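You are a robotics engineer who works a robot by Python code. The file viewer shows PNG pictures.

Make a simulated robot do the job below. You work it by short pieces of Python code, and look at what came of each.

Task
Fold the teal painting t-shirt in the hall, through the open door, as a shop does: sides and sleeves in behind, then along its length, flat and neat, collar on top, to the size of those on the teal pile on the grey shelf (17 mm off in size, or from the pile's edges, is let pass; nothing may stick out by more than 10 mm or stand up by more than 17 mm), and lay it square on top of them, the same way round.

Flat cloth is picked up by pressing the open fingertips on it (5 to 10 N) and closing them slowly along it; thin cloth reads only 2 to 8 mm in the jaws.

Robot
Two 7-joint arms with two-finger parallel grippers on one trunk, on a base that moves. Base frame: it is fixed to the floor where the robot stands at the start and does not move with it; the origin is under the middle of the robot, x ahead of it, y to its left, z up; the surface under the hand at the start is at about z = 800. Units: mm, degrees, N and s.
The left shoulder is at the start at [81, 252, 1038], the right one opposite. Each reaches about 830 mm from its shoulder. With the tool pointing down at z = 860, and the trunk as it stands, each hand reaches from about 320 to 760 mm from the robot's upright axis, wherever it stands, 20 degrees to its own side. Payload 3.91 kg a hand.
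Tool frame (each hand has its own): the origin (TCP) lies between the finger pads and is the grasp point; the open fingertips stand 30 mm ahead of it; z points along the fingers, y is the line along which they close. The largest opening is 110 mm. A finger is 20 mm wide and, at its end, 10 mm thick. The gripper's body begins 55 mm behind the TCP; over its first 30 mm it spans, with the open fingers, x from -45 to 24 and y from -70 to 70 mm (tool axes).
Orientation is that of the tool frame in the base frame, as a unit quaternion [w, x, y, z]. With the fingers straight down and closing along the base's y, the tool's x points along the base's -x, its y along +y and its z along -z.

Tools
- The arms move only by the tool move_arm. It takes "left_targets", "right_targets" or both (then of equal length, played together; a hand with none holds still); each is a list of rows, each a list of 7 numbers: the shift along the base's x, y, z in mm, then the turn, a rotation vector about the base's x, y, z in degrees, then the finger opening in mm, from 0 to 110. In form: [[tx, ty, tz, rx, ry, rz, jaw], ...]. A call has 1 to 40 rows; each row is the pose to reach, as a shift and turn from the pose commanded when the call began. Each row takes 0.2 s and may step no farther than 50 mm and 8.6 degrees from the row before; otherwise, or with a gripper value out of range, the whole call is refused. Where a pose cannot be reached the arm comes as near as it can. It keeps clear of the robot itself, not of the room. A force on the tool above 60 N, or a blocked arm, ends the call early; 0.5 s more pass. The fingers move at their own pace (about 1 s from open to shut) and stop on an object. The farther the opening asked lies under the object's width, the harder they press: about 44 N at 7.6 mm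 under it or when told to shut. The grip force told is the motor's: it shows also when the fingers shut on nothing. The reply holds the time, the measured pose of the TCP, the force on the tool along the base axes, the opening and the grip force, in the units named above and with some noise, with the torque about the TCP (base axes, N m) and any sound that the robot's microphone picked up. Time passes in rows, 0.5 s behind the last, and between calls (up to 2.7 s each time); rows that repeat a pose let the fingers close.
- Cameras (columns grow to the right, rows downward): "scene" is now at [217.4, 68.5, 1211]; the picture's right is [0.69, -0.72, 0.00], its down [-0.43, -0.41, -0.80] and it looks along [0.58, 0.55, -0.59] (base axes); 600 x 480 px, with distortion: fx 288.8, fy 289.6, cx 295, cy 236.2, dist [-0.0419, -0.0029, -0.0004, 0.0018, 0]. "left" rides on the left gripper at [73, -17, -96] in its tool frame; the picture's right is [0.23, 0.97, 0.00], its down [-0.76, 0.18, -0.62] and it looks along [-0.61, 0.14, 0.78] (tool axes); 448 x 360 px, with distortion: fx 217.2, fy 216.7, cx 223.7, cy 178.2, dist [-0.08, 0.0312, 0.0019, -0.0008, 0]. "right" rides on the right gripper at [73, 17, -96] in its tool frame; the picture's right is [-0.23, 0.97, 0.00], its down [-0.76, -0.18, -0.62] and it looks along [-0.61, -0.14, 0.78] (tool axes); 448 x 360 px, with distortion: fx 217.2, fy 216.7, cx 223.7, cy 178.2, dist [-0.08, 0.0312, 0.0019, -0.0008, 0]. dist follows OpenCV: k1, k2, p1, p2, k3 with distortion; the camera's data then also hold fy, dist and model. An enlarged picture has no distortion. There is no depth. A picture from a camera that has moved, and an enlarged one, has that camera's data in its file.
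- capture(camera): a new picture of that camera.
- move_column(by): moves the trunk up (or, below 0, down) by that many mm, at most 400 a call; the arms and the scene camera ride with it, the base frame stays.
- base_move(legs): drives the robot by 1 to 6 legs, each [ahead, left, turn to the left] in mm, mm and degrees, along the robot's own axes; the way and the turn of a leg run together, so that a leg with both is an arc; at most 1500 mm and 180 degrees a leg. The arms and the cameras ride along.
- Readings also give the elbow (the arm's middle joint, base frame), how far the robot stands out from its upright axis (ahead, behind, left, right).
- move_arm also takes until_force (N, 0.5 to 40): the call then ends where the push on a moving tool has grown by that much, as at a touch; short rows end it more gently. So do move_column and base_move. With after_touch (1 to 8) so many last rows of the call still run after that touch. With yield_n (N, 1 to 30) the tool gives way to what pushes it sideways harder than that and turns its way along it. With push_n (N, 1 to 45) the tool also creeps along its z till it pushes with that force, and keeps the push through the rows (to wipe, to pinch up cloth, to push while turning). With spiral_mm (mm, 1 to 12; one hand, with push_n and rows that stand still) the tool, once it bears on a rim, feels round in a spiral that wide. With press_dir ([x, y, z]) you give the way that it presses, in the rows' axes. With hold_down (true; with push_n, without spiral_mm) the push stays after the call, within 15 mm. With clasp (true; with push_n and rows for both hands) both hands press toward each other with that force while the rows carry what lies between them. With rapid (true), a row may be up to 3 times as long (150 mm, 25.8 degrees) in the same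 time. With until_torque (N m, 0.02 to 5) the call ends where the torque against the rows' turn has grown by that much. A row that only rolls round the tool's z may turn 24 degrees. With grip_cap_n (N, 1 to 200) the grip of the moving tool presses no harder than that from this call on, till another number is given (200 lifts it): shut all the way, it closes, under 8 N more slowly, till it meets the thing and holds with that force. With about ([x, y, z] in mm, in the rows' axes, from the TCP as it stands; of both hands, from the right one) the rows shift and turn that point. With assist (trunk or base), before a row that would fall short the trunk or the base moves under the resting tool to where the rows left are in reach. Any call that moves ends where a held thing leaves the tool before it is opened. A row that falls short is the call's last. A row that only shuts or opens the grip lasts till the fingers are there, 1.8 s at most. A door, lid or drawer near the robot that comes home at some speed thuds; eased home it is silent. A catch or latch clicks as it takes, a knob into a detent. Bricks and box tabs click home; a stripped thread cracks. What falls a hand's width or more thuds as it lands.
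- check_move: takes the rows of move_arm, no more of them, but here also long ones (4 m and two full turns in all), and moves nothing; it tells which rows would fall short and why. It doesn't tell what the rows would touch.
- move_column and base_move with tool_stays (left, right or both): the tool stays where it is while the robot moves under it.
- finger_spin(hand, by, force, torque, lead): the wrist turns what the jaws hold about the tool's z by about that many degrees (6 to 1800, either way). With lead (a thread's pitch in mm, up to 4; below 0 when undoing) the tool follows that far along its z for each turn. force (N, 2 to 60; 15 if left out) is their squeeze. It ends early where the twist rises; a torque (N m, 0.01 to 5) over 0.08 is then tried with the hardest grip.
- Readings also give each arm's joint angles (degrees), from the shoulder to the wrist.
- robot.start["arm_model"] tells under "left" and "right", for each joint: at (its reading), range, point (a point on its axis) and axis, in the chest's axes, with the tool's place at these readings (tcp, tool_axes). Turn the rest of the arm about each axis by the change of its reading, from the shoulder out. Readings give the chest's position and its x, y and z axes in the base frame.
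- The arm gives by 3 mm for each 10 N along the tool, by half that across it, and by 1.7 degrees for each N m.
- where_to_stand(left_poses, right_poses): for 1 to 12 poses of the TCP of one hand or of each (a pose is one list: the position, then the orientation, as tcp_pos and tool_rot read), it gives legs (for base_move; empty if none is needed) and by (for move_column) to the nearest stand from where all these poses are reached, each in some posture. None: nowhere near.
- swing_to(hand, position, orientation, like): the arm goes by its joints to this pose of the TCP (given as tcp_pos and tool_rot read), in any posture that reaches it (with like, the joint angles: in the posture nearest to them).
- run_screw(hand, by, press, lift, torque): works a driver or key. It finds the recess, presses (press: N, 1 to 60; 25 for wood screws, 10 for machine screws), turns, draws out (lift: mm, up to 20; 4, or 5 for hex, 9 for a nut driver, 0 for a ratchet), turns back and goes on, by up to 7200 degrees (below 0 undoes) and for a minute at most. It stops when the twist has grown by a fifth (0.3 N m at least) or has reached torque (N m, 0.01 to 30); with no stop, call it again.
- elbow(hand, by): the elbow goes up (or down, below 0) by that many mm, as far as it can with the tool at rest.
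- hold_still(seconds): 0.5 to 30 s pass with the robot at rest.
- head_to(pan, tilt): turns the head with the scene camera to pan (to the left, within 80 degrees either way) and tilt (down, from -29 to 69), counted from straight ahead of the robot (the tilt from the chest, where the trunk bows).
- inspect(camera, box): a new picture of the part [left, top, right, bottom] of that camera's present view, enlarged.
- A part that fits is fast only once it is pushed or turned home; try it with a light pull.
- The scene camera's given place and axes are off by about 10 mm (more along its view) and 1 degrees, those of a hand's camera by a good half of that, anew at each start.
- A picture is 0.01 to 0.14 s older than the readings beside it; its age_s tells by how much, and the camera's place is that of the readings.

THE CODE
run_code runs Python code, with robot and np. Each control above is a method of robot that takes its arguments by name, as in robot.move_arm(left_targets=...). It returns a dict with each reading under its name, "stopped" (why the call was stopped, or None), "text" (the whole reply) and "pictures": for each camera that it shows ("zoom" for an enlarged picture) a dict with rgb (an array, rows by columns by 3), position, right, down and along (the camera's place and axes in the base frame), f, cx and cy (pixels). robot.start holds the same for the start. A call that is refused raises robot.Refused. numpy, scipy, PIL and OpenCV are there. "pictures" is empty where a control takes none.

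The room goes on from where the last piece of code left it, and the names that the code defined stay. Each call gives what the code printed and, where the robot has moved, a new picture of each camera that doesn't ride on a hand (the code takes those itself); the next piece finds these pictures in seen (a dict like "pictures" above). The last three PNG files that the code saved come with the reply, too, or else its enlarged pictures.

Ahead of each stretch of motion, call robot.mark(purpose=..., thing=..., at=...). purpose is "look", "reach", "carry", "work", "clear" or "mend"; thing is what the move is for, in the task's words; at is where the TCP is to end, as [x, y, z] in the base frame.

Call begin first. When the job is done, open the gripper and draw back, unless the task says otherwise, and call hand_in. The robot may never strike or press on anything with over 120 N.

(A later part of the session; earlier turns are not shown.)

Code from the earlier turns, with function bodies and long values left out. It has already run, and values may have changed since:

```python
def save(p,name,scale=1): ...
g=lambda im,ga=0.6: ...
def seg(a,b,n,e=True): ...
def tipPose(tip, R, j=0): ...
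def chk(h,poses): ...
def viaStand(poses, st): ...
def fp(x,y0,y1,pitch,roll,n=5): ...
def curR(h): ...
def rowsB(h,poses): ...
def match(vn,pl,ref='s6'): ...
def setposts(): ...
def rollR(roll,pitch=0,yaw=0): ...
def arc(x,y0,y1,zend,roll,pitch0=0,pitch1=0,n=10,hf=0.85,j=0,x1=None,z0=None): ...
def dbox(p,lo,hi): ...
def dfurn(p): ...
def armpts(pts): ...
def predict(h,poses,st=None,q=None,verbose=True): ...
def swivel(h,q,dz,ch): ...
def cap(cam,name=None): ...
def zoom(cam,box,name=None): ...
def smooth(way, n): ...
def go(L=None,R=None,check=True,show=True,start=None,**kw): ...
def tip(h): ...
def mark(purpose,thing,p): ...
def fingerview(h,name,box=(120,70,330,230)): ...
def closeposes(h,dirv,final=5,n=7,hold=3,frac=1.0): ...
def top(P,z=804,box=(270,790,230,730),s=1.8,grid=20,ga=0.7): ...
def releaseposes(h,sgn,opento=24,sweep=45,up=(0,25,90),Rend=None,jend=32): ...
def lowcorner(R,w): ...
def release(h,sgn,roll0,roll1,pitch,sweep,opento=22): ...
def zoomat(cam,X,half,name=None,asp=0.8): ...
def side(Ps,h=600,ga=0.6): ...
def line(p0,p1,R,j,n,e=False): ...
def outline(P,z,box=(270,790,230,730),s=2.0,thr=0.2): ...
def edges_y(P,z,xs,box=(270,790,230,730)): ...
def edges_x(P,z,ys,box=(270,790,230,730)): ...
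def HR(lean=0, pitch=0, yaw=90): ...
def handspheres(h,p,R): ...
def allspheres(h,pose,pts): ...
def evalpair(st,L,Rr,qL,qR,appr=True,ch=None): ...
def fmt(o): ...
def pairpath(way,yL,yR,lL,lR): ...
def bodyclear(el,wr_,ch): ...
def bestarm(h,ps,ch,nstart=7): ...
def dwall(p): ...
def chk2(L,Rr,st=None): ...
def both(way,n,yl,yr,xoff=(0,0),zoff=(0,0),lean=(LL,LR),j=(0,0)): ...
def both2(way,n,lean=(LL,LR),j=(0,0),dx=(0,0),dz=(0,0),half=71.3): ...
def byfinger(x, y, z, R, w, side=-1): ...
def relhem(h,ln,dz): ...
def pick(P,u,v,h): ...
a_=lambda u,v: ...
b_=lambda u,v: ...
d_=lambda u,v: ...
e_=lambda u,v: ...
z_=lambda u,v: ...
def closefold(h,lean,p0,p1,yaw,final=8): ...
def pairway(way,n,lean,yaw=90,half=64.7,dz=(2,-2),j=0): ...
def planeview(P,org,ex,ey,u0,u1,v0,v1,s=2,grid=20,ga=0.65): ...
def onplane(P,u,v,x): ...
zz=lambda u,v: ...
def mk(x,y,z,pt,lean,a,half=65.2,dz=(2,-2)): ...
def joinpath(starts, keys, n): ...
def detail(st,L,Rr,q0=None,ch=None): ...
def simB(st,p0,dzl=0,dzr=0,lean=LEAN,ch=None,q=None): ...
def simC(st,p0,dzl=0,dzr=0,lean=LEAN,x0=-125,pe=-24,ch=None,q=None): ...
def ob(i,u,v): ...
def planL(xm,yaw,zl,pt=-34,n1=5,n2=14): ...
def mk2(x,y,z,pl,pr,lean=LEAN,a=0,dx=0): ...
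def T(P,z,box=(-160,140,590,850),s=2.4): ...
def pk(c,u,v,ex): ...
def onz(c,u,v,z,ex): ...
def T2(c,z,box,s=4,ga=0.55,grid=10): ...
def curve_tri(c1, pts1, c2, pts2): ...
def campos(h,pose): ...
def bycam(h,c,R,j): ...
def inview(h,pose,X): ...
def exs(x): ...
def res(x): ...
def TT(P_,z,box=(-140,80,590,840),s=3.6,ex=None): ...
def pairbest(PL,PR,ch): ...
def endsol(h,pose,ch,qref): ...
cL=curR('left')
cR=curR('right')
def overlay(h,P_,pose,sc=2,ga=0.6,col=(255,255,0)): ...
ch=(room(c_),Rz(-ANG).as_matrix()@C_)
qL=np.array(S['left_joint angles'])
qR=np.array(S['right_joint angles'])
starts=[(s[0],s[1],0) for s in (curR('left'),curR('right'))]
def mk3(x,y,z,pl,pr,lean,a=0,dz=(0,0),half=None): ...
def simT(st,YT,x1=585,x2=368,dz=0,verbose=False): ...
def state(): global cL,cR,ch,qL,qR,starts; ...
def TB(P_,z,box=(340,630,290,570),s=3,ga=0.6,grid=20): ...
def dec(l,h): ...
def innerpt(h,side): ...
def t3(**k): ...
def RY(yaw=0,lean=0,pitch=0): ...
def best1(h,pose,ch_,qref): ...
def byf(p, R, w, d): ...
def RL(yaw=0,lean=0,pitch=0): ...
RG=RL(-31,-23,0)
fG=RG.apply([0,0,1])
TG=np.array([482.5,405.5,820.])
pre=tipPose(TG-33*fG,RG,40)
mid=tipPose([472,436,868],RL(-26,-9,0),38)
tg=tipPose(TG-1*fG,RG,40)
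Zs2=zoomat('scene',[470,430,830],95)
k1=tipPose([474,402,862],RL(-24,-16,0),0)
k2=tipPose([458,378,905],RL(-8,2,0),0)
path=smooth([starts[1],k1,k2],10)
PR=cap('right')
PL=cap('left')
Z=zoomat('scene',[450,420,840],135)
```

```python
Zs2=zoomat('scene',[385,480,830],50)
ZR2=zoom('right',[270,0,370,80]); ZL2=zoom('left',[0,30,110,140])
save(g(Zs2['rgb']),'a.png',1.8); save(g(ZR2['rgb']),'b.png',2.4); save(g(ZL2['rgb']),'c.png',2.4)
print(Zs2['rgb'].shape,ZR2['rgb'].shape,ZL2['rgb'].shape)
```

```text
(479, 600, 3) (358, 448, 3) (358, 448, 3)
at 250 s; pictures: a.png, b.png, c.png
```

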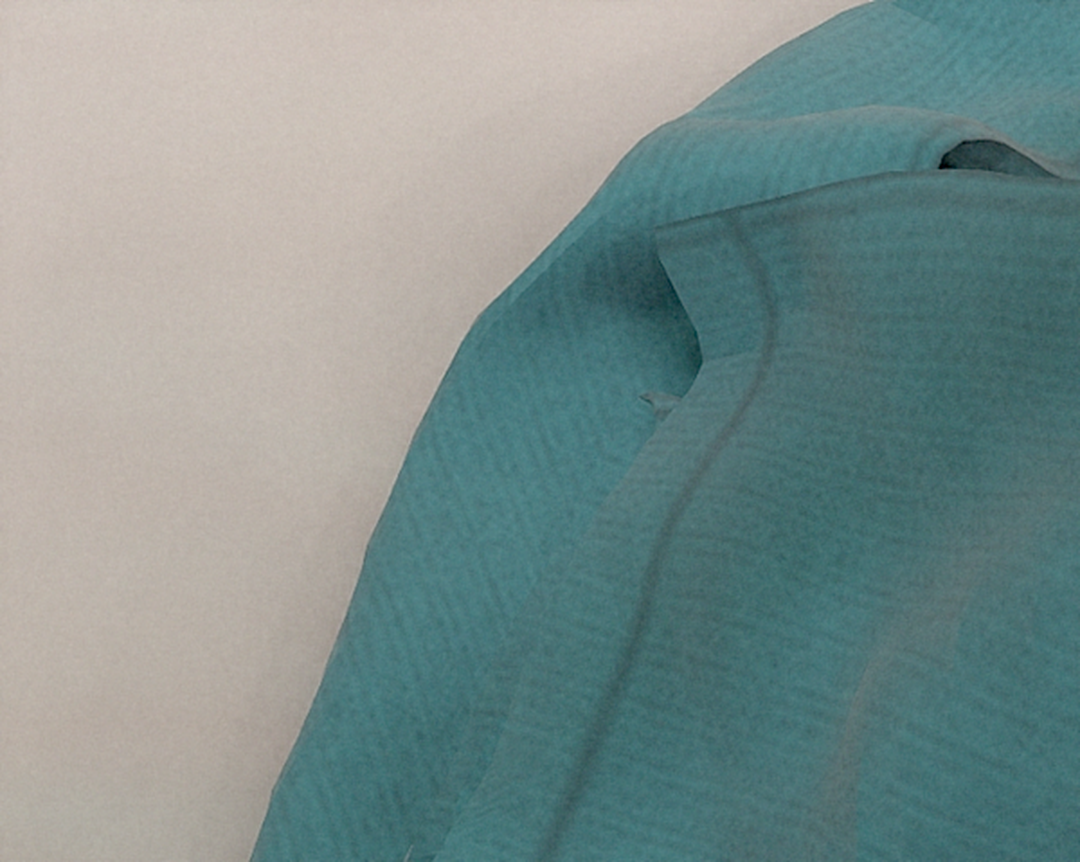

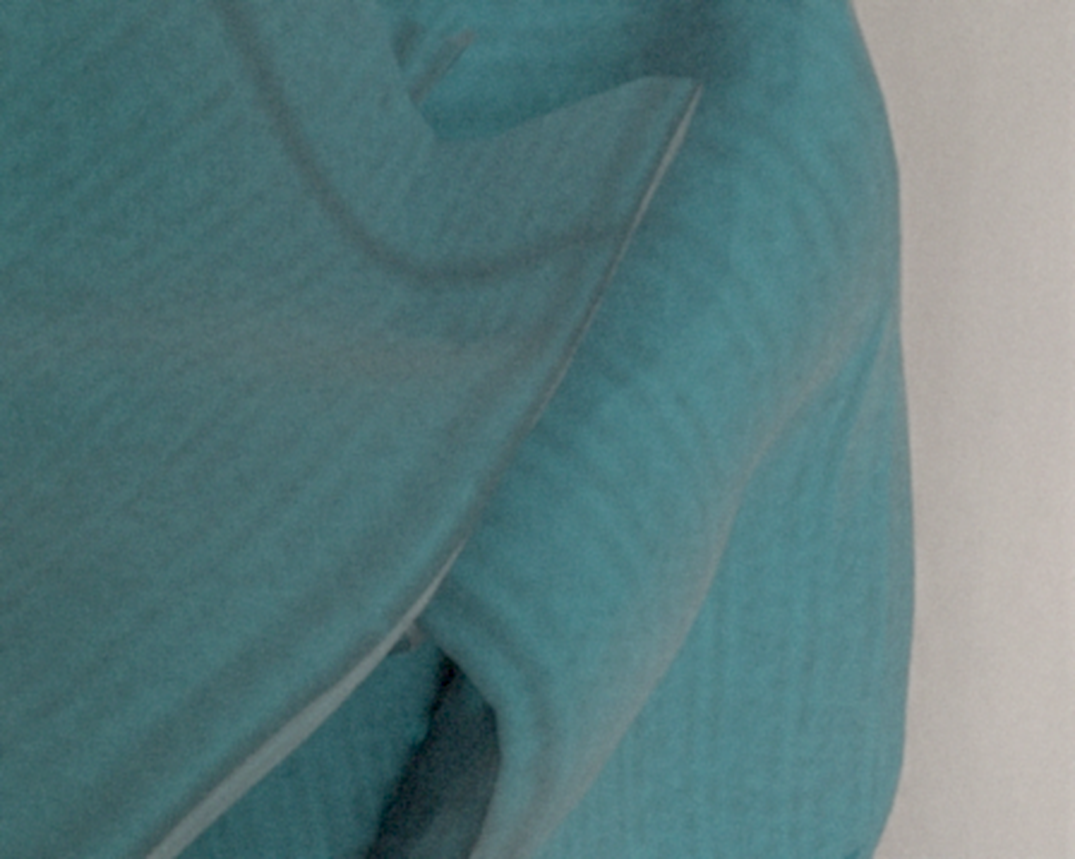

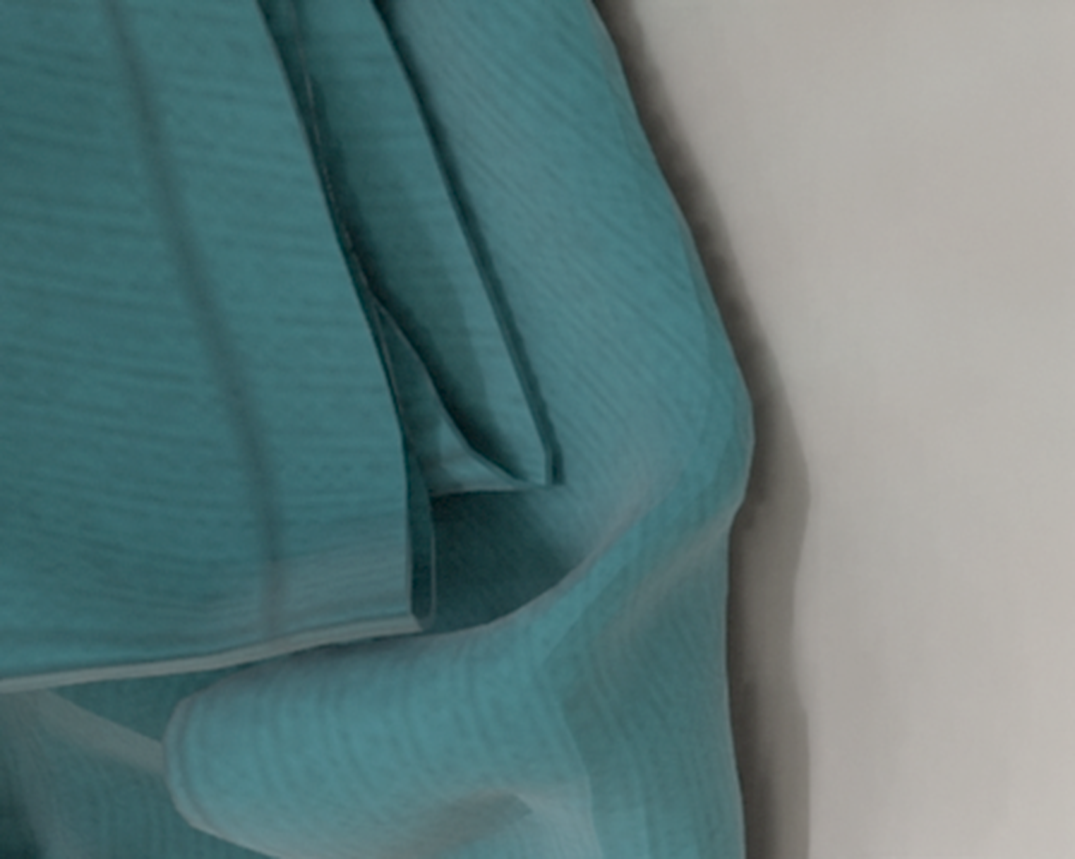

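```python
PZ={'s':(Zs2,862),'r':(ZR2,859),'l':(ZL2,859)}; EX={}
print('near corner',t3(s=(655,228),r=(700,85),l=(415,626)))
print('near hem stitch at seam',t3(s=(720,213),r=(635,222),l=(272,640)))
print('far corner',t3(s=(643,396),r=(470,35),l=(553,483)))
print('near seam',curve_tri('s',[(800,192),(890,173),(980,170),(1070,178)],'r',[(700,85),(635,222),(545,410),(420,610),(300,730),(150,859)]))
print('near hem',curve_tri('s',[(662,262),(703,350),(682,398),(620,480),(560,590),(500,740),(440,850)],'l',[(412,620),(408,520),(402,440),(385,360),(350,260),(310,150),(260,0)]))
print('far arch',t3(s=(960,128),r=(500,740),l=(175,740)))
print(tip('right'))
```

```text
near corner (array([414. , 490.4, 841.5]), array([0.6, 0.5, 0.6]))
near hem stitch at seam (array([418.3, 481.2, 850.9]), array([1. , 0.7, 0.3]))
far corner (array([407.6, 485.8, 809.6]), array([0.4, 0.5, 0.8]))
near seam [([423.6, 472.6, 859.1], 0.1), ([428.7, 461.3, 869.9], 0.1), ([432.6, 449.7, 878.7], 0.1), ([434.1, 436.7, 888.4], 0.1)]
near hem [([412.1, 487.4, 838.0], 0.1), ([412.3, 478.5, 825.7], 0.2), ([406.0, 475.7, 822.7], 0.1), ([390.6, 471.5, 821.7], 0.1), ([373.3, 463.9, 820.8], 0.2), ([358.4, 455.1, 814.9], 7.5), ([351.9, 452.1, 809.9], 23.6)]
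far arch (array([448.3, 467.8, 851.1]), array([4.5, 1.8, 6.3]))
[458.  378.3 905.2]
at 250 s; pictures: none, as the robot has not moved
```

```python
state()
kR=tipPose([454,328,888],RL(0,25,0),0)
kL=tipPose([440,478,905],RL(35,10,0),38)
N=14
pR=seg(starts[1],kR,8); pR=pR+[kR]*(N-8)
pL=smooth([cL,tipPose([390,570,915],RL(25,-2,0),37),kL],N)
print(fmt(evalpair(None,pL,pR,qL,qR,False,ch)))
detail(None,pL[::3]+[pL[-1]],pR[::3]+[pR[-1]],ch=ch)
```

```text
l err 0 jm 2 wall 26 furn 93 body 185 | r err 0 jm 19 wall 146 furn 167 body 130 | pair 44
0 [340. 634. 902.] pair 150 body cam wall 26 elb qL [ 118.   53.  -67.  105.   94. -107.   39.] qR [133.  17. -86. 100.  98. -91. 120.]
1 [365. 604. 911.] pair 158 body body wall 35 elb qL [ 119.   47.  -68.  104.   94. -107.   48.] qR [131.  26. -85. 112.  92. -83. 120.]
2 [395. 562. 915.] pair 146 body body wall 54 elb qL [ 121.   38.  -70.  102.   93. -108.   60.] qR [127.  36. -84. 123.  86. -75. 119.]
3 [420. 519. 913.] pair 99 body body wall 85 elb qL [ 124.   28.  -73.   98.   91. -111.   71.] qR [126.  38. -83. 125.  85. -73. 119.]
4 [437. 485. 907.] pair 55 cam body wall 115 elb qL [ 125.   21.  -76.   94.   90. -113.   78.] qR [126.  38. -83. 125.  85. -73. 119.]
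5 [440. 478. 905.] pair 44 cam body wall 122 elb qL [ 125.   19.  -77.   93.   90. -113.   79.] qR [126.  38. -83. 125.  85. -73. 119.]
at 250 s; pictures: none, as the robot has not moved
```

```python
mark('mend','side seams of the t-shirt',kL[0])
r=go(L=pL,R=pR)
PR=cap('right'); PL=cap('left'); Z=zoomat('scene',[450,420,840],135)
save(g(Z['rgb']),'a.png',1.8); save(g(PL['rgb']),'b.png',2.4); save(g(PR['rgb']),'c.png',2.4)
```

```text
left err 0.3 wall 26 furn 93 jm 2 q [ 125.   19.  -77.   93.   90. -113.   79.] elbow [ 228.  635. 1050.]
  right err 0.2 wall 146 furn 167 jm 19 q [126.  38. -83. 125.  85. -74. 119.] elbow [ 568.  -50. 1054.]
t 253.0 stopped: None
  left [387.2, 521.3, 934.9] [-0.031, -0.354, 0.931, 0.081] F [-0.2, -0.1, 0.3] w 39.2 g 0.1 elb [145.0, 656.1, 1101.1] q [135.2, 19.9, -90.6, 92.5, 98.9, -102.5, 78.0]
  right [415.4, 364.7, 915.5] [-0.014, -0.055, 0.975, 0.215] F [-0.5, -1.4, -0.8] w 2.8 g 18.9 elb [570.1, 14.9, 1052.0] q [125.9, 37.5, -82.7, 124.8, 84.9, -73.9, 118.4]
  base [23.8, 148.3, 36.1] out [570.0, 320.0, 400.0, 500.0] chest [75.2, 187.4, 1048.4] head [20.0, 48.1]
  >> left joints allow a turn about the tool's z of: [250.0, -90.0]
  >> right joints allow a turn about the tool's z of: [50.0, -290.0]
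at 253 s; pictures: scene, a.png, b.png, c.png
```

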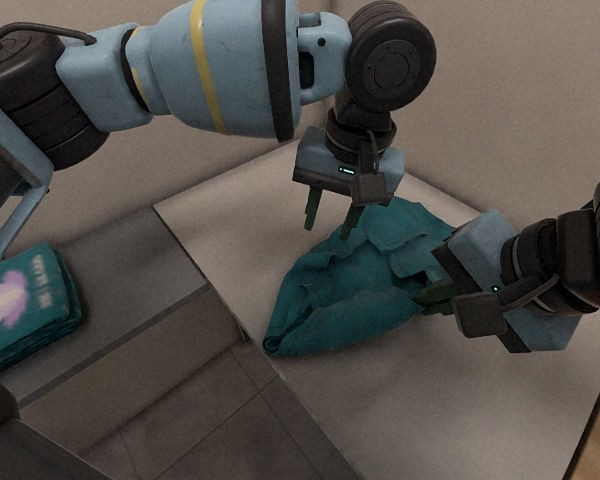

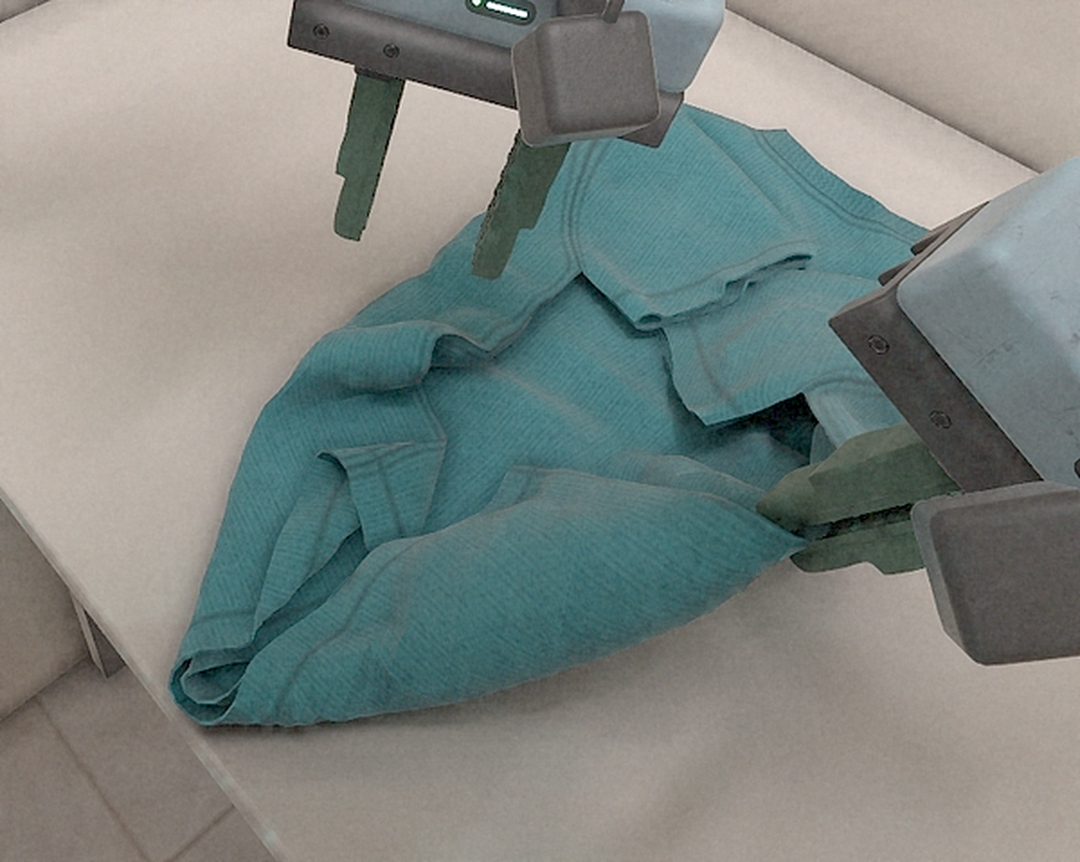

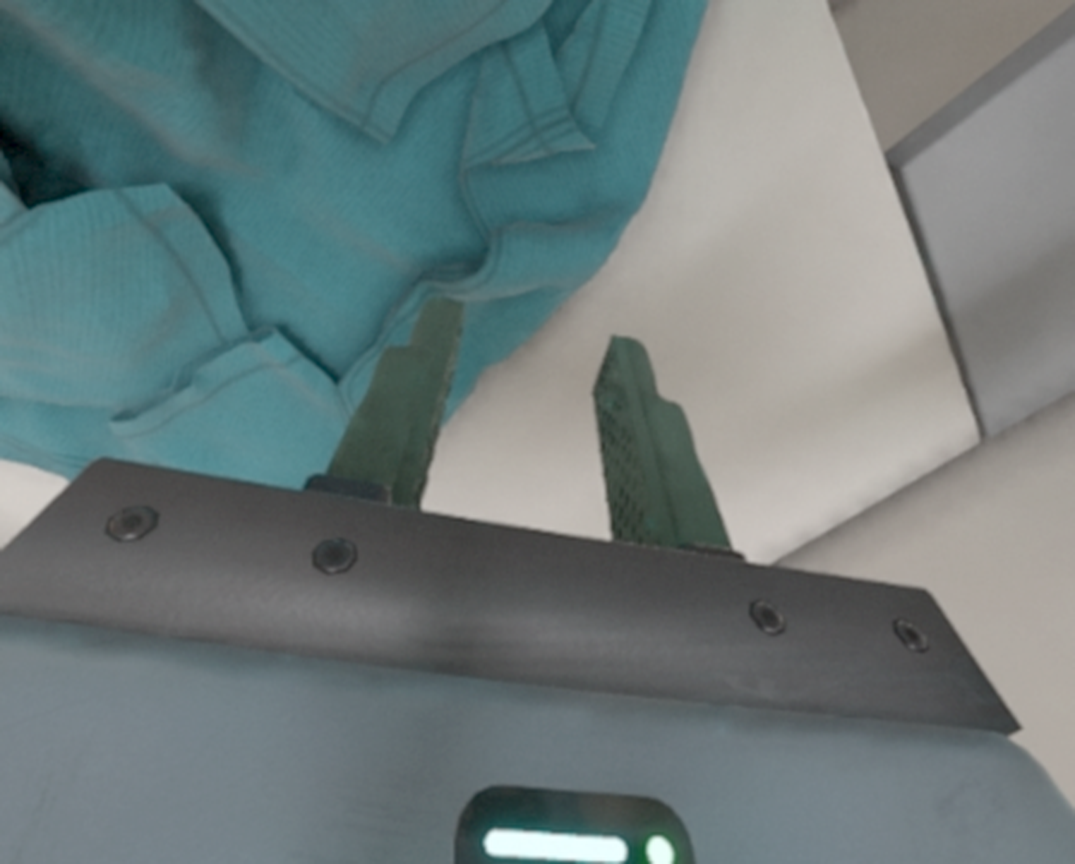

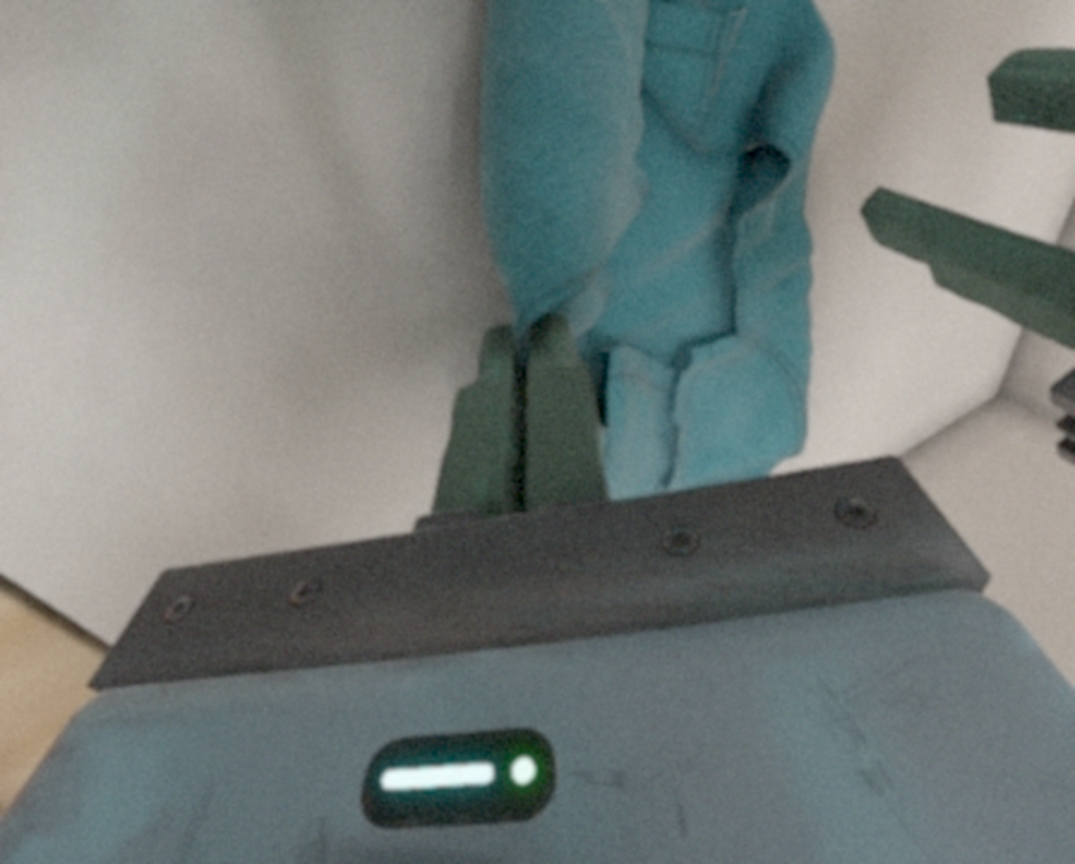

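```python
Zs2=zoomat('scene',[445,475,830],48)
ZR2=zoom('right',[262,30,362,110]); ZL2=zoom('left',[145,60,245,140])
save(g(Zs2['rgb']),'a.png',1.8); save(g(ZR2['rgb']),'b.png',2.4); save(g(ZL2['rgb']),'c.png',2.4)
PZ={'s':(Z,862),'l':(PL,864),'r':(PR,864)}
print('near corner',t3(s=(515,465),l=(388,142)))
print('far corner',t3(s=(318,453),l=(592,148)))
print('dogear root',t3(s=(445,442),l=(465,165)))
print('far armpit',t3(s=(581,272),l=(338,382)))
print('far cuff low',t3(s=(640,330),l=(275,328)))
print('far cuff tip',t3(s=(815,258),l=(113,425)))
print('near cuff low',t3(s=(706,426),l=(167,184)))
```

```text
near corner (array([447.8, 424.3, 810.4]), array([1.8, 1.8]))
far corner (array([392.5, 478.9, 811.1]), array([1.6, 1.6]))
dogear root (array([432.7, 448.7, 814. ]), array([2., 2.]))
far armpit (array([554.7, 478.3, 800.6]), array([1.1, 1.1]))
far cuff low (array([552. , 440.3, 795.2]), array([1.2, 1.2]))
far cuff tip (array([643.5, 411. , 805. ]), array([1.1, 1.1]))
near cuff low (array([505.6, 380.9, 830.3]), array([1., 1.]))
at 253 s; pictures: a.png, b.png, c.png
```

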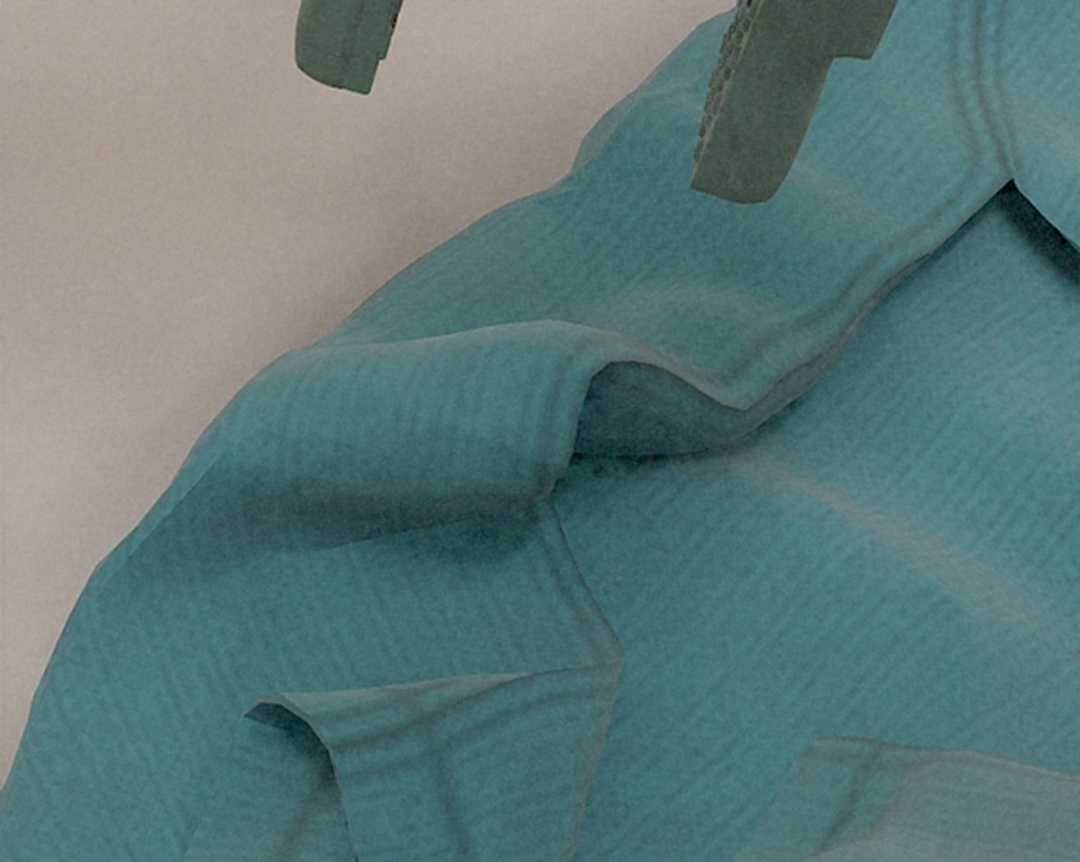

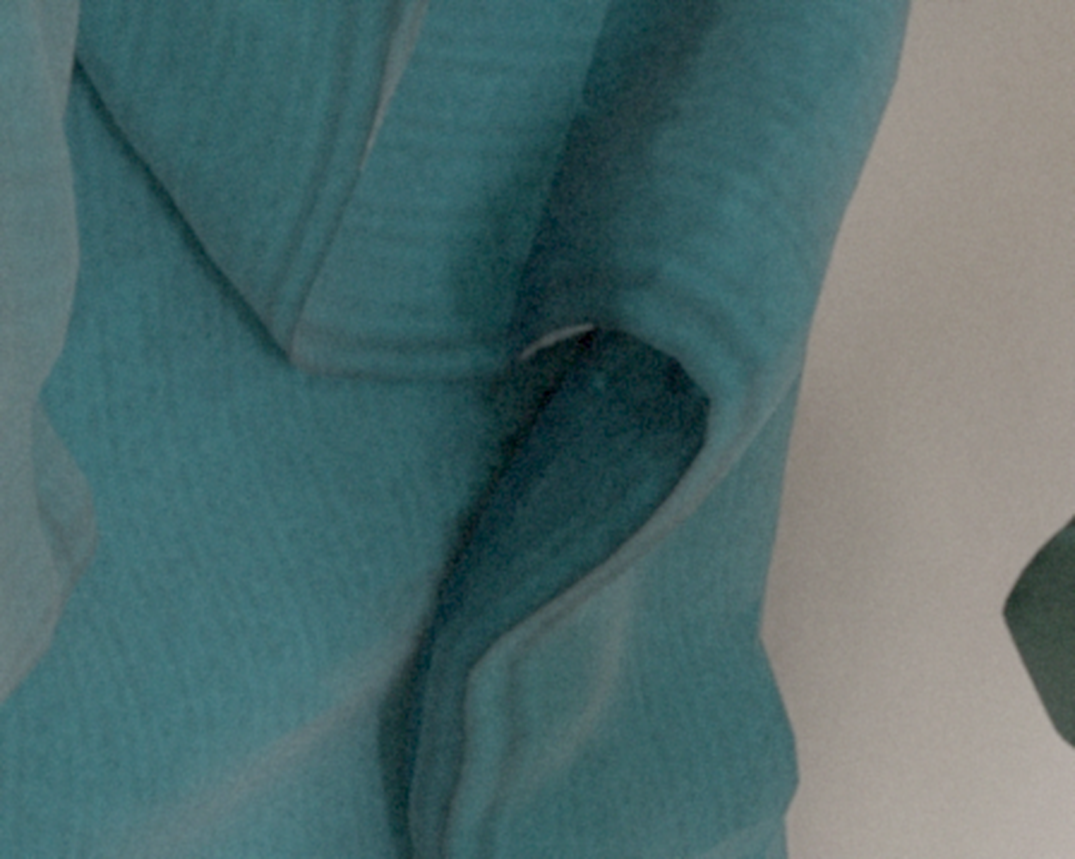

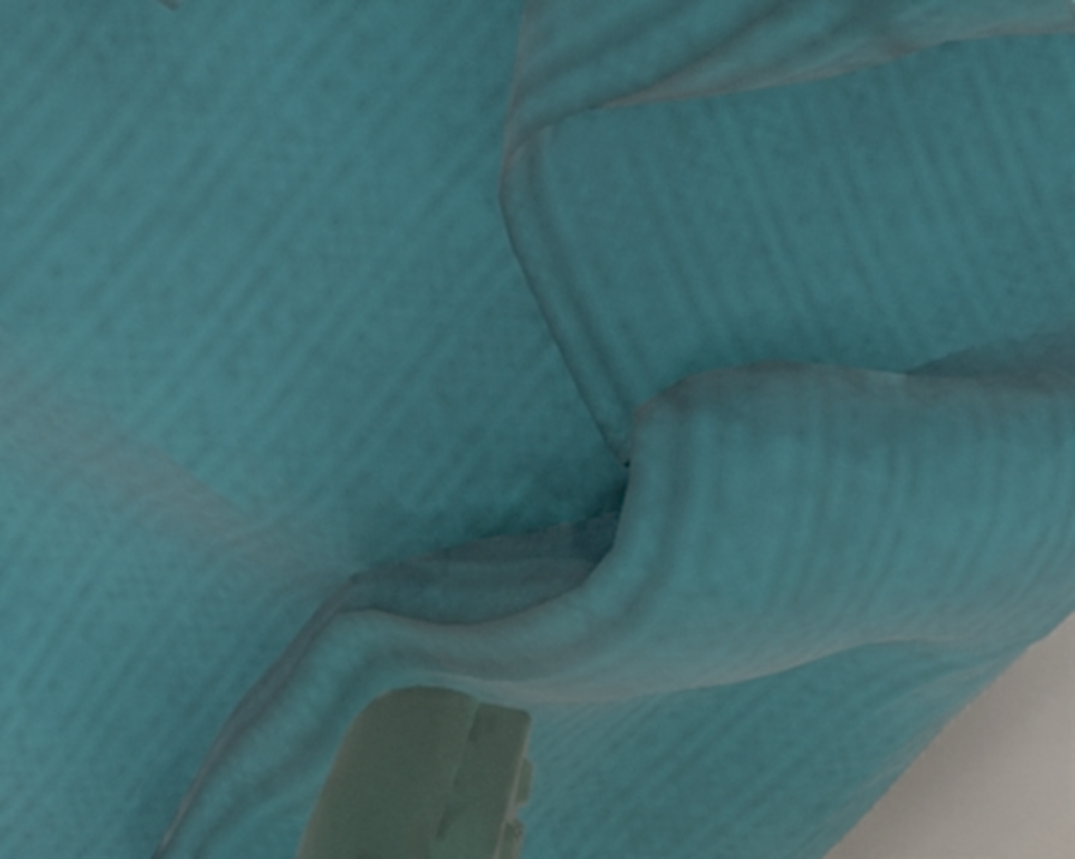

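```python
PZ={'s':(Zs2,862),'r':(ZR2,859),'l':(ZL2,859)}; EX={}
print('dogear root',t3(s=(622,660),r=(292,360),l=(500,195)))
print('arch inner top',t3(s=(605,366),r=(708,405),l=(612,555)))
print('arch foot armpit side',t3(s=(745,409),r=(470,680),l=(350,612)))
print('hem side knee',t3(s=(570,465),r=(596,325),l=(636,415)))
print('rim sr',curve_tri('s',[(552,492),(572,455),(580,410),(593,376),(612,362),(640,362),(680,378),(715,398),(745,409),(790,370),(850,330)],'r',[(520,358),(596,325),(640,335),(680,360),(708,400),(705,445),(675,495),(620,555),(540,615),(490,650),(470,680),(465,760),(445,850)]))
print('rim sl',curve_tri('s',[(572,455),(580,410),(593,376),(612,362),(640,362),(680,378),(715,398),(745,409)],'l',[(660,392),(636,415),(628,480),(612,555),(585,585),(520,615),(470,626),(410,618),(350,612),(300,660)]))
print('ridge',curve_tri('s',[(560,321),(480,328),(400,343),(300,350)],'l',[(560,660),(700,600),(850,540),(1070,480)]))
```

```text
dogear root (array([440.4, 454. , 805.3]), array([2.6, 0.8, 1.8]))
arch inner top (array([447.3, 470.2, 848.6]), array([2.4, 1.5, 2.1]))
arch foot armpit side (array([476.6, 466.7, 819.6]), array([2.2, 0.3, 2. ]))
hem side knee (array([439.9, 467.6, 836.1]), array([2.1, 1.1, 1.8]))
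rim sr [([443.6, 470.5, 822.5], 0.0), ([437.7, 463.0, 843.9], 0.1), ([440.8, 465.1, 849.0], 0.1), ([445.7, 467.7, 849.9], 0.1), ([450.5, 468.7, 848.2], 0.0), ([491.4, 496.0, 788.5], 0.0), ([452.9, 458.8, 852.2], 0.0), ([468.4, 463.7, 830.1], 0.0), ([443.0, 440.6, 871.8], 0.0), ([486.0, 464.2, 821.6], 0.1), ([495.9, 462.6, 822.1], 3.2)]
rim sl [([475.5, 494.2, 779.5], 0.1), ([464.5, 484.7, 809.8], 0.1), ([458.9, 478.5, 828.6], 0.1), ([459.4, 475.9, 834.0], 0.0), ([464.1, 474.6, 831.3], 0.1), ([470.0, 471.6, 825.7], 0.0), ([476.1, 469.3, 818.2], 0.1), ([491.0, 474.3, 798.1], 0.2)]
ridge [([450.4, 478.6, 847.8], 0.0), ([436.3, 480.4, 855.7], 0.1), ([426.0, 485.1, 856.4], 0.1), ([414.9, 491.9, 856.7], 1.4)]
at 253 s; pictures: none, as the robot has not moved
```

```python
state()
RG=RL(22,22,0); fG=RG.apply([0,0,1]); TG=np.array([450.,478.5,822.])
pre=tipPose(TG-38*fG,RG,40); tg=tipPose(TG,RG,40)
pL=seg(cL,pre,5)+seg(pre,tg,4); pR=[starts[1]]*len(pL)
print(fmt(evalpair(None,pL,pR,qL,qR,False,ch)))
detail(None,pL[::2],pR[::2],ch=ch)
# lift scan
for x,z in[(560,1050),(600,1050),(600,1090),(640,1080),(560,1100)]:
  for yc in(435,405):
    for pt in(0,25):
        a=tipPose([x,yc+143,z],RL(0,-25,pt),0); b=tipPose([x,yc-143,z],RL(0,30,pt),0)
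        m=tipPose([455,520,880],RL(10,0,0),0)
        L_=pL+smooth([tg,m,a],14); R_=pR+seg(starts[1],b,14)
        o=evalpair(None,L_,R_,qL,qR,False,ch); print(x,z,yc,pt,fmt(o))
```

```text
l err 0 jm 10 wall 127 furn 149 body 172 | r err 0 jm 19 wall 146 furn 165 body 130 | pair -7
0 [443. 476. 898.] pair 38 cam body wall 127 elb qL [ 135.   19.  -92.   92.   98. -103.   77.] qR [126.  38. -83. 125.  85. -74. 118.]
1 [450. 470. 875.] pair 23 wr body wall 147 elb qL [ 134.   14.  -95.   90.   94. -104.   72.] qR [126.  38. -83. 125.  85. -74. 118.]
2 [455. 465. 857.] pair -5 wr body wall 163 elb qL [ 133.   10.  -98.   88.   92. -105.   69.] qR [126.  38. -83. 125.  85. -74. 118.]
3 [453. 472. 840.] pair -7 wr body wall 158 elb qL [ 132.   11.  -99.   89.   90. -103.   69.] qR [126.  38. -83. 125.  85. -74. 118.]
4 [450. 478. 822.] pair -7 wr body wall 152 elb qL [ 130.   12. -100.   90.   89. -102.   69.] qR [126.  38. -83. 125.  85. -74. 118.]
560 1050 435 0 l err 20 jm 1 wall 83 furn 149 body 153 | r err 0 jm 19 wall 146 furn 165 body 130 | pair -7
560 1050 435 25 l err 0 jm 10 wall 69 furn 149 body 172 | r err 0 jm 19 wall 146 furn 165 body 128 | pair -7
560 1050 405 0 l err 11 jm 2 wall 84 furn 149 body 154 | r err 0 jm 19 wall 146 furn 165 body 130 | pair -7
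560 1050 405 25 l err 0 jm 10 wall 71 furn 149 body 172 | r err 0 jm 18 wall 146 furn 165 body 129 | pair -7
600 1050 435 0 l err 52 jm 2 wall 85 furn 149 body 142 | r err 0 jm 19 wall 124 furn 165 body 130 | pair -7
600 1050 435 25 l err 0 jm 10 wall 73 furn 149 body 172 | r err 0 jm 19 wall 146 furn 165 body 130 | pair -7
600 1050 405 0 l err 43 jm 3 wall 85 furn 149 body 136 | r err 0 jm 19 wall 124 furn 165 body 130 | pair -7
600 1050 405 25 l err 0 jm 10 wall 75 furn 149 body 172 | r err 0 jm 19 wall 146 furn 165 body 130 | pair -7
600 1090 435 0 l err 65 jm 1 wall 84 furn 149 body 145 | r err 0 jm 19 wall 124 furn 165 body 130 | pair -7
600 1090 435 25 l err 0 jm 10 wall 74 furn 149 body 172 | r err 0 jm 19 wall 146 furn 165 body 130 | pair -7
600 1090 405 0 l err 54 jm 2 wall 85 furn 149 body 135 | r err 0 jm 19 wall 124 furn 165 body 130 | pair -7
600 1090 405 25 l err 0 jm 10 wall 76 furn 149 body 172 | r err 0 jm 19 wall 146 furn 165 body 130 | pair -7
640 1080 435 0 l err 93 jm 4 wall 85 furn 149 body 138 | r err 0 jm 19 wall 84 furn 165 body 130 | pair -7
640 1080 435 25 l err 22 jm 4 wall 76 furn 149 body 147 | r err 0 jm 19 wall 135 furn 165 body 130 | pair -7
640 1080 405 0 l err 83 jm 3 wall 86 furn 149 body 126 | r err 0 jm 19 wall 84 furn 165 body 130 | pair -7
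640 1080 405 25 l err 12 jm 10 wall 77 furn 149 body 157 | r err 0 jm 19 wall 135 furn 165 body 130 | pair -7
560 1100 435 0 l err 33 jm 1 wall 84 furn 149 body 140 | r err 0 jm 19 wall 146 furn 165 body 130 | pair -7
560 1100 435 25 l err 0 jm 10 wall 71 furn 149 body 172 | r err 0 jm 19 wall 146 furn 165 body 123 | pair -7
560 1100 405 0 l err 23 jm 1 wall 85 furn 149 body 131 | r err 0 jm 19 wall 146 furn 165 body 130 | pair -7
560 1100 405 25 l err 0 jm 10 wall 73 furn 149 body 172 | r err 0 jm 19 wall 146 furn 165 body 125 | pair -7
at 253 s; pictures: none, as the robot has not moved
```

```python
state()
kR=tipPose([456,310,866],RL(0,38,0),0)
pL=seg(cL,pre,7); pR=seg(starts[1],kR,5)+[kR]*2
o=evalpair(None,pL+seg(pre,tg,4),pR+[kR]*4,qL,qR,False,ch); print(fmt(o))
if o['pair']>20:
    r=go(L=pL,R=pR)
    PL=cap('left'); PR=cap('right'); Zs2=zoomat('scene',[450,470,835],70)
    save(overlay('left',PL,tg,sc=2.6),'b.png'); save(g(Zs2['rgb']),'a.png',1.6); save(g(PR['rgb']),'c.png',2.2)
```

```text
l err 0 jm 10 wall 125 furn 149 body 172 | r err 0 jm 9 wall 146 furn 128 body 117 | pair 43
  left err 0.2 wall 125 furn 174 jm 10 q [ 133.   10.  -98.   88.   92. -105.   69.] elbow [ 257.  594. 1088.]
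  right err 0.0 wall 146 furn 128 jm 9 q [118.  49. -83. 135.  71. -60. 119.] elbow [ 558. -116. 1015.]
t 254.7 stopped: None
  left [405.2, 503.4, 884.6] [-0.05, -0.242, 0.951, 0.185] F [0.1, 0.3, 0.5] w 39.2 g 0.1 elb [187.9, 616.1, 1097.9] q [136.4, 9.7, -101.0, 88.2, 94.9, -102.5, 68.4]
  right [420.3, 340.7, 889.3] [-0.017, -0.053, 0.943, 0.327] F [-1.2, -2.0, -1.0] w 2.8 g 18.5 elb [567.9, -51.8, 1013.9] q [118.7, 49.1, -82.8, 134.9, 72.0, -60.5, 119.3]
  base [23.8, 148.4, 36.1] out [560.0, 320.0, 350.0, 550.0] chest [75.9, 187.6, 1043.5] head [20.0, 48.1]
  >> left joints allow a turn about the tool's z of: [240.0, -100.0]
  >> right joints allow a turn about the tool's z of: [60.0, -320.0]
at 255 s; pictures: scene, b.png, a.png, c.png
```

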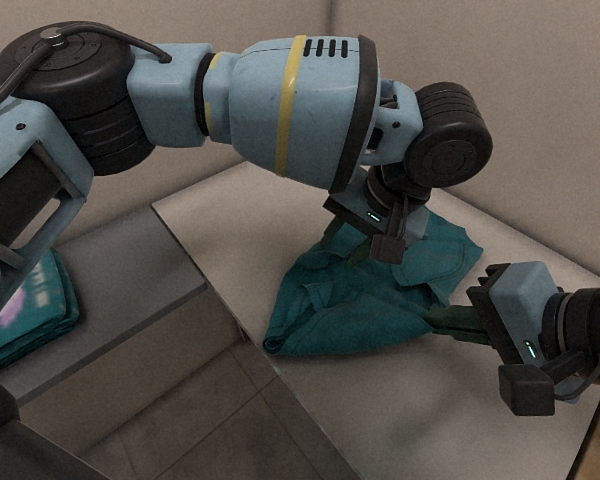

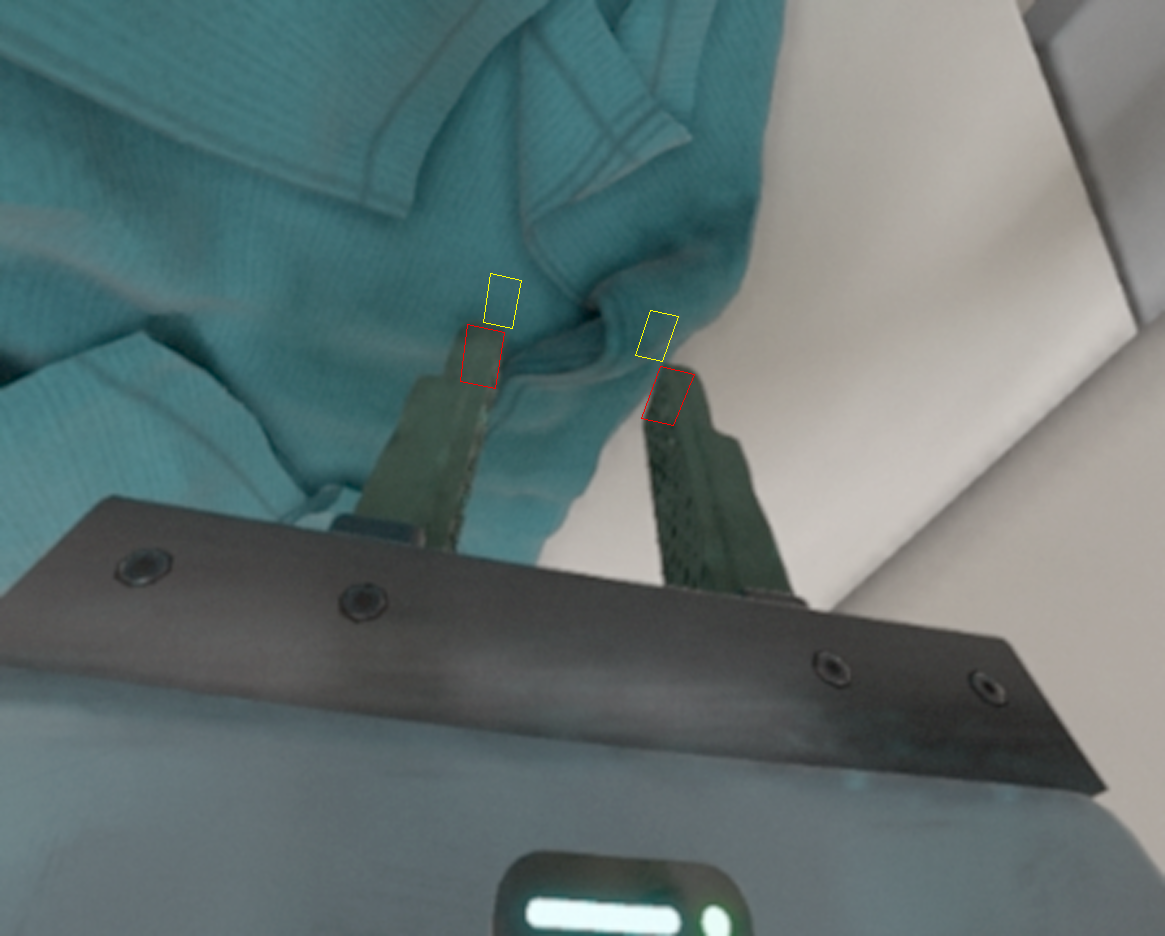

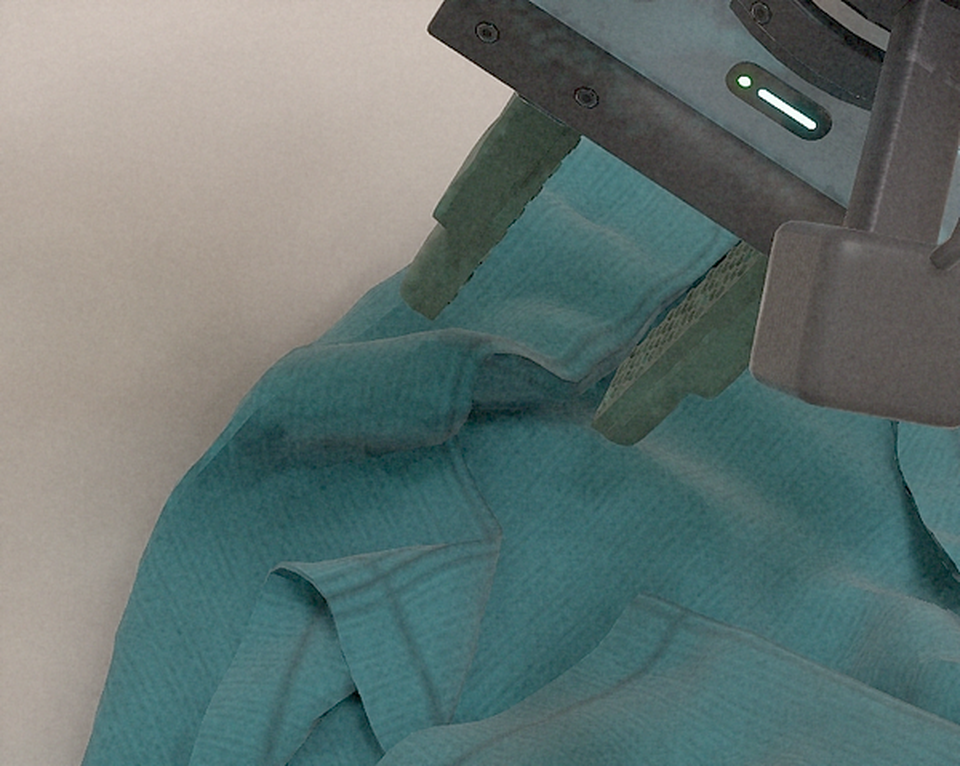

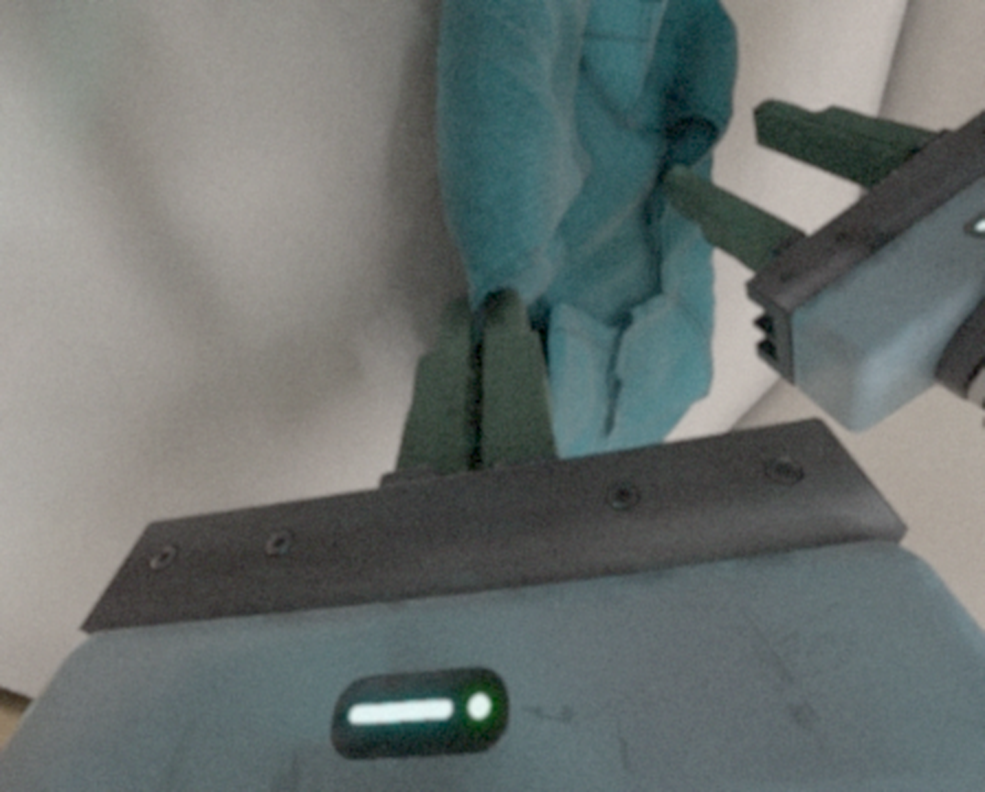

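```python
state()
aG=RG.apply([0,1,0]); aG*=np.sign(aG[1])
tg=tipPose(TG+4*aG+1.5*fG,RG,48)
pL=seg((cL[0],cL[1],44),tg,5)+[(tg[0],tg[1],j) for j in(36,24,12,0,0)]
r=go(L=pL)
PL=cap('left'); Zs2=zoomat('scene',[450,450,835],100)
save(g(PL['rgb']),'b.png',2.4); save(g(Zs2['rgb']),'a.png',1.6)
```

```text
left err 0.1 wall 152 furn 149 jm 13 q [ 134.   12. -103.   91.   92.  -99.   69.] elbow [ 250.  605. 1081.]
t 259.7 stopped: None
  left [395.6, 520.3, 849.9] [-0.044, -0.241, 0.952, 0.184] F [-0.2, 0.1, 0.6] w 3.5 g 17.9 elb [178.1, 631.0, 1079.9] q [133.3, 12.8, -102.9, 91.2, 90.9, -99.4, 68.8]
  right [420.2, 340.8, 889.4] [-0.017, -0.053, 0.943, 0.327] F [-0.9, -2.0, -1.0] w 2.8 g 18.6 elb [567.9, -51.8, 1013.9] q [118.7, 49.1, -82.8, 134.9, 72.0, -60.5, 119.3]
  base [23.8, 148.4, 36.1] out [560.0, 320.0, 370.0, 550.0] chest [75.7, 187.7, 1043.5] head [20.0, 48.1]
  >> left joints allow a turn about the tool's z of: [240.0, -100.0]
at 260 s; pictures: scene, b.png, a.png
```

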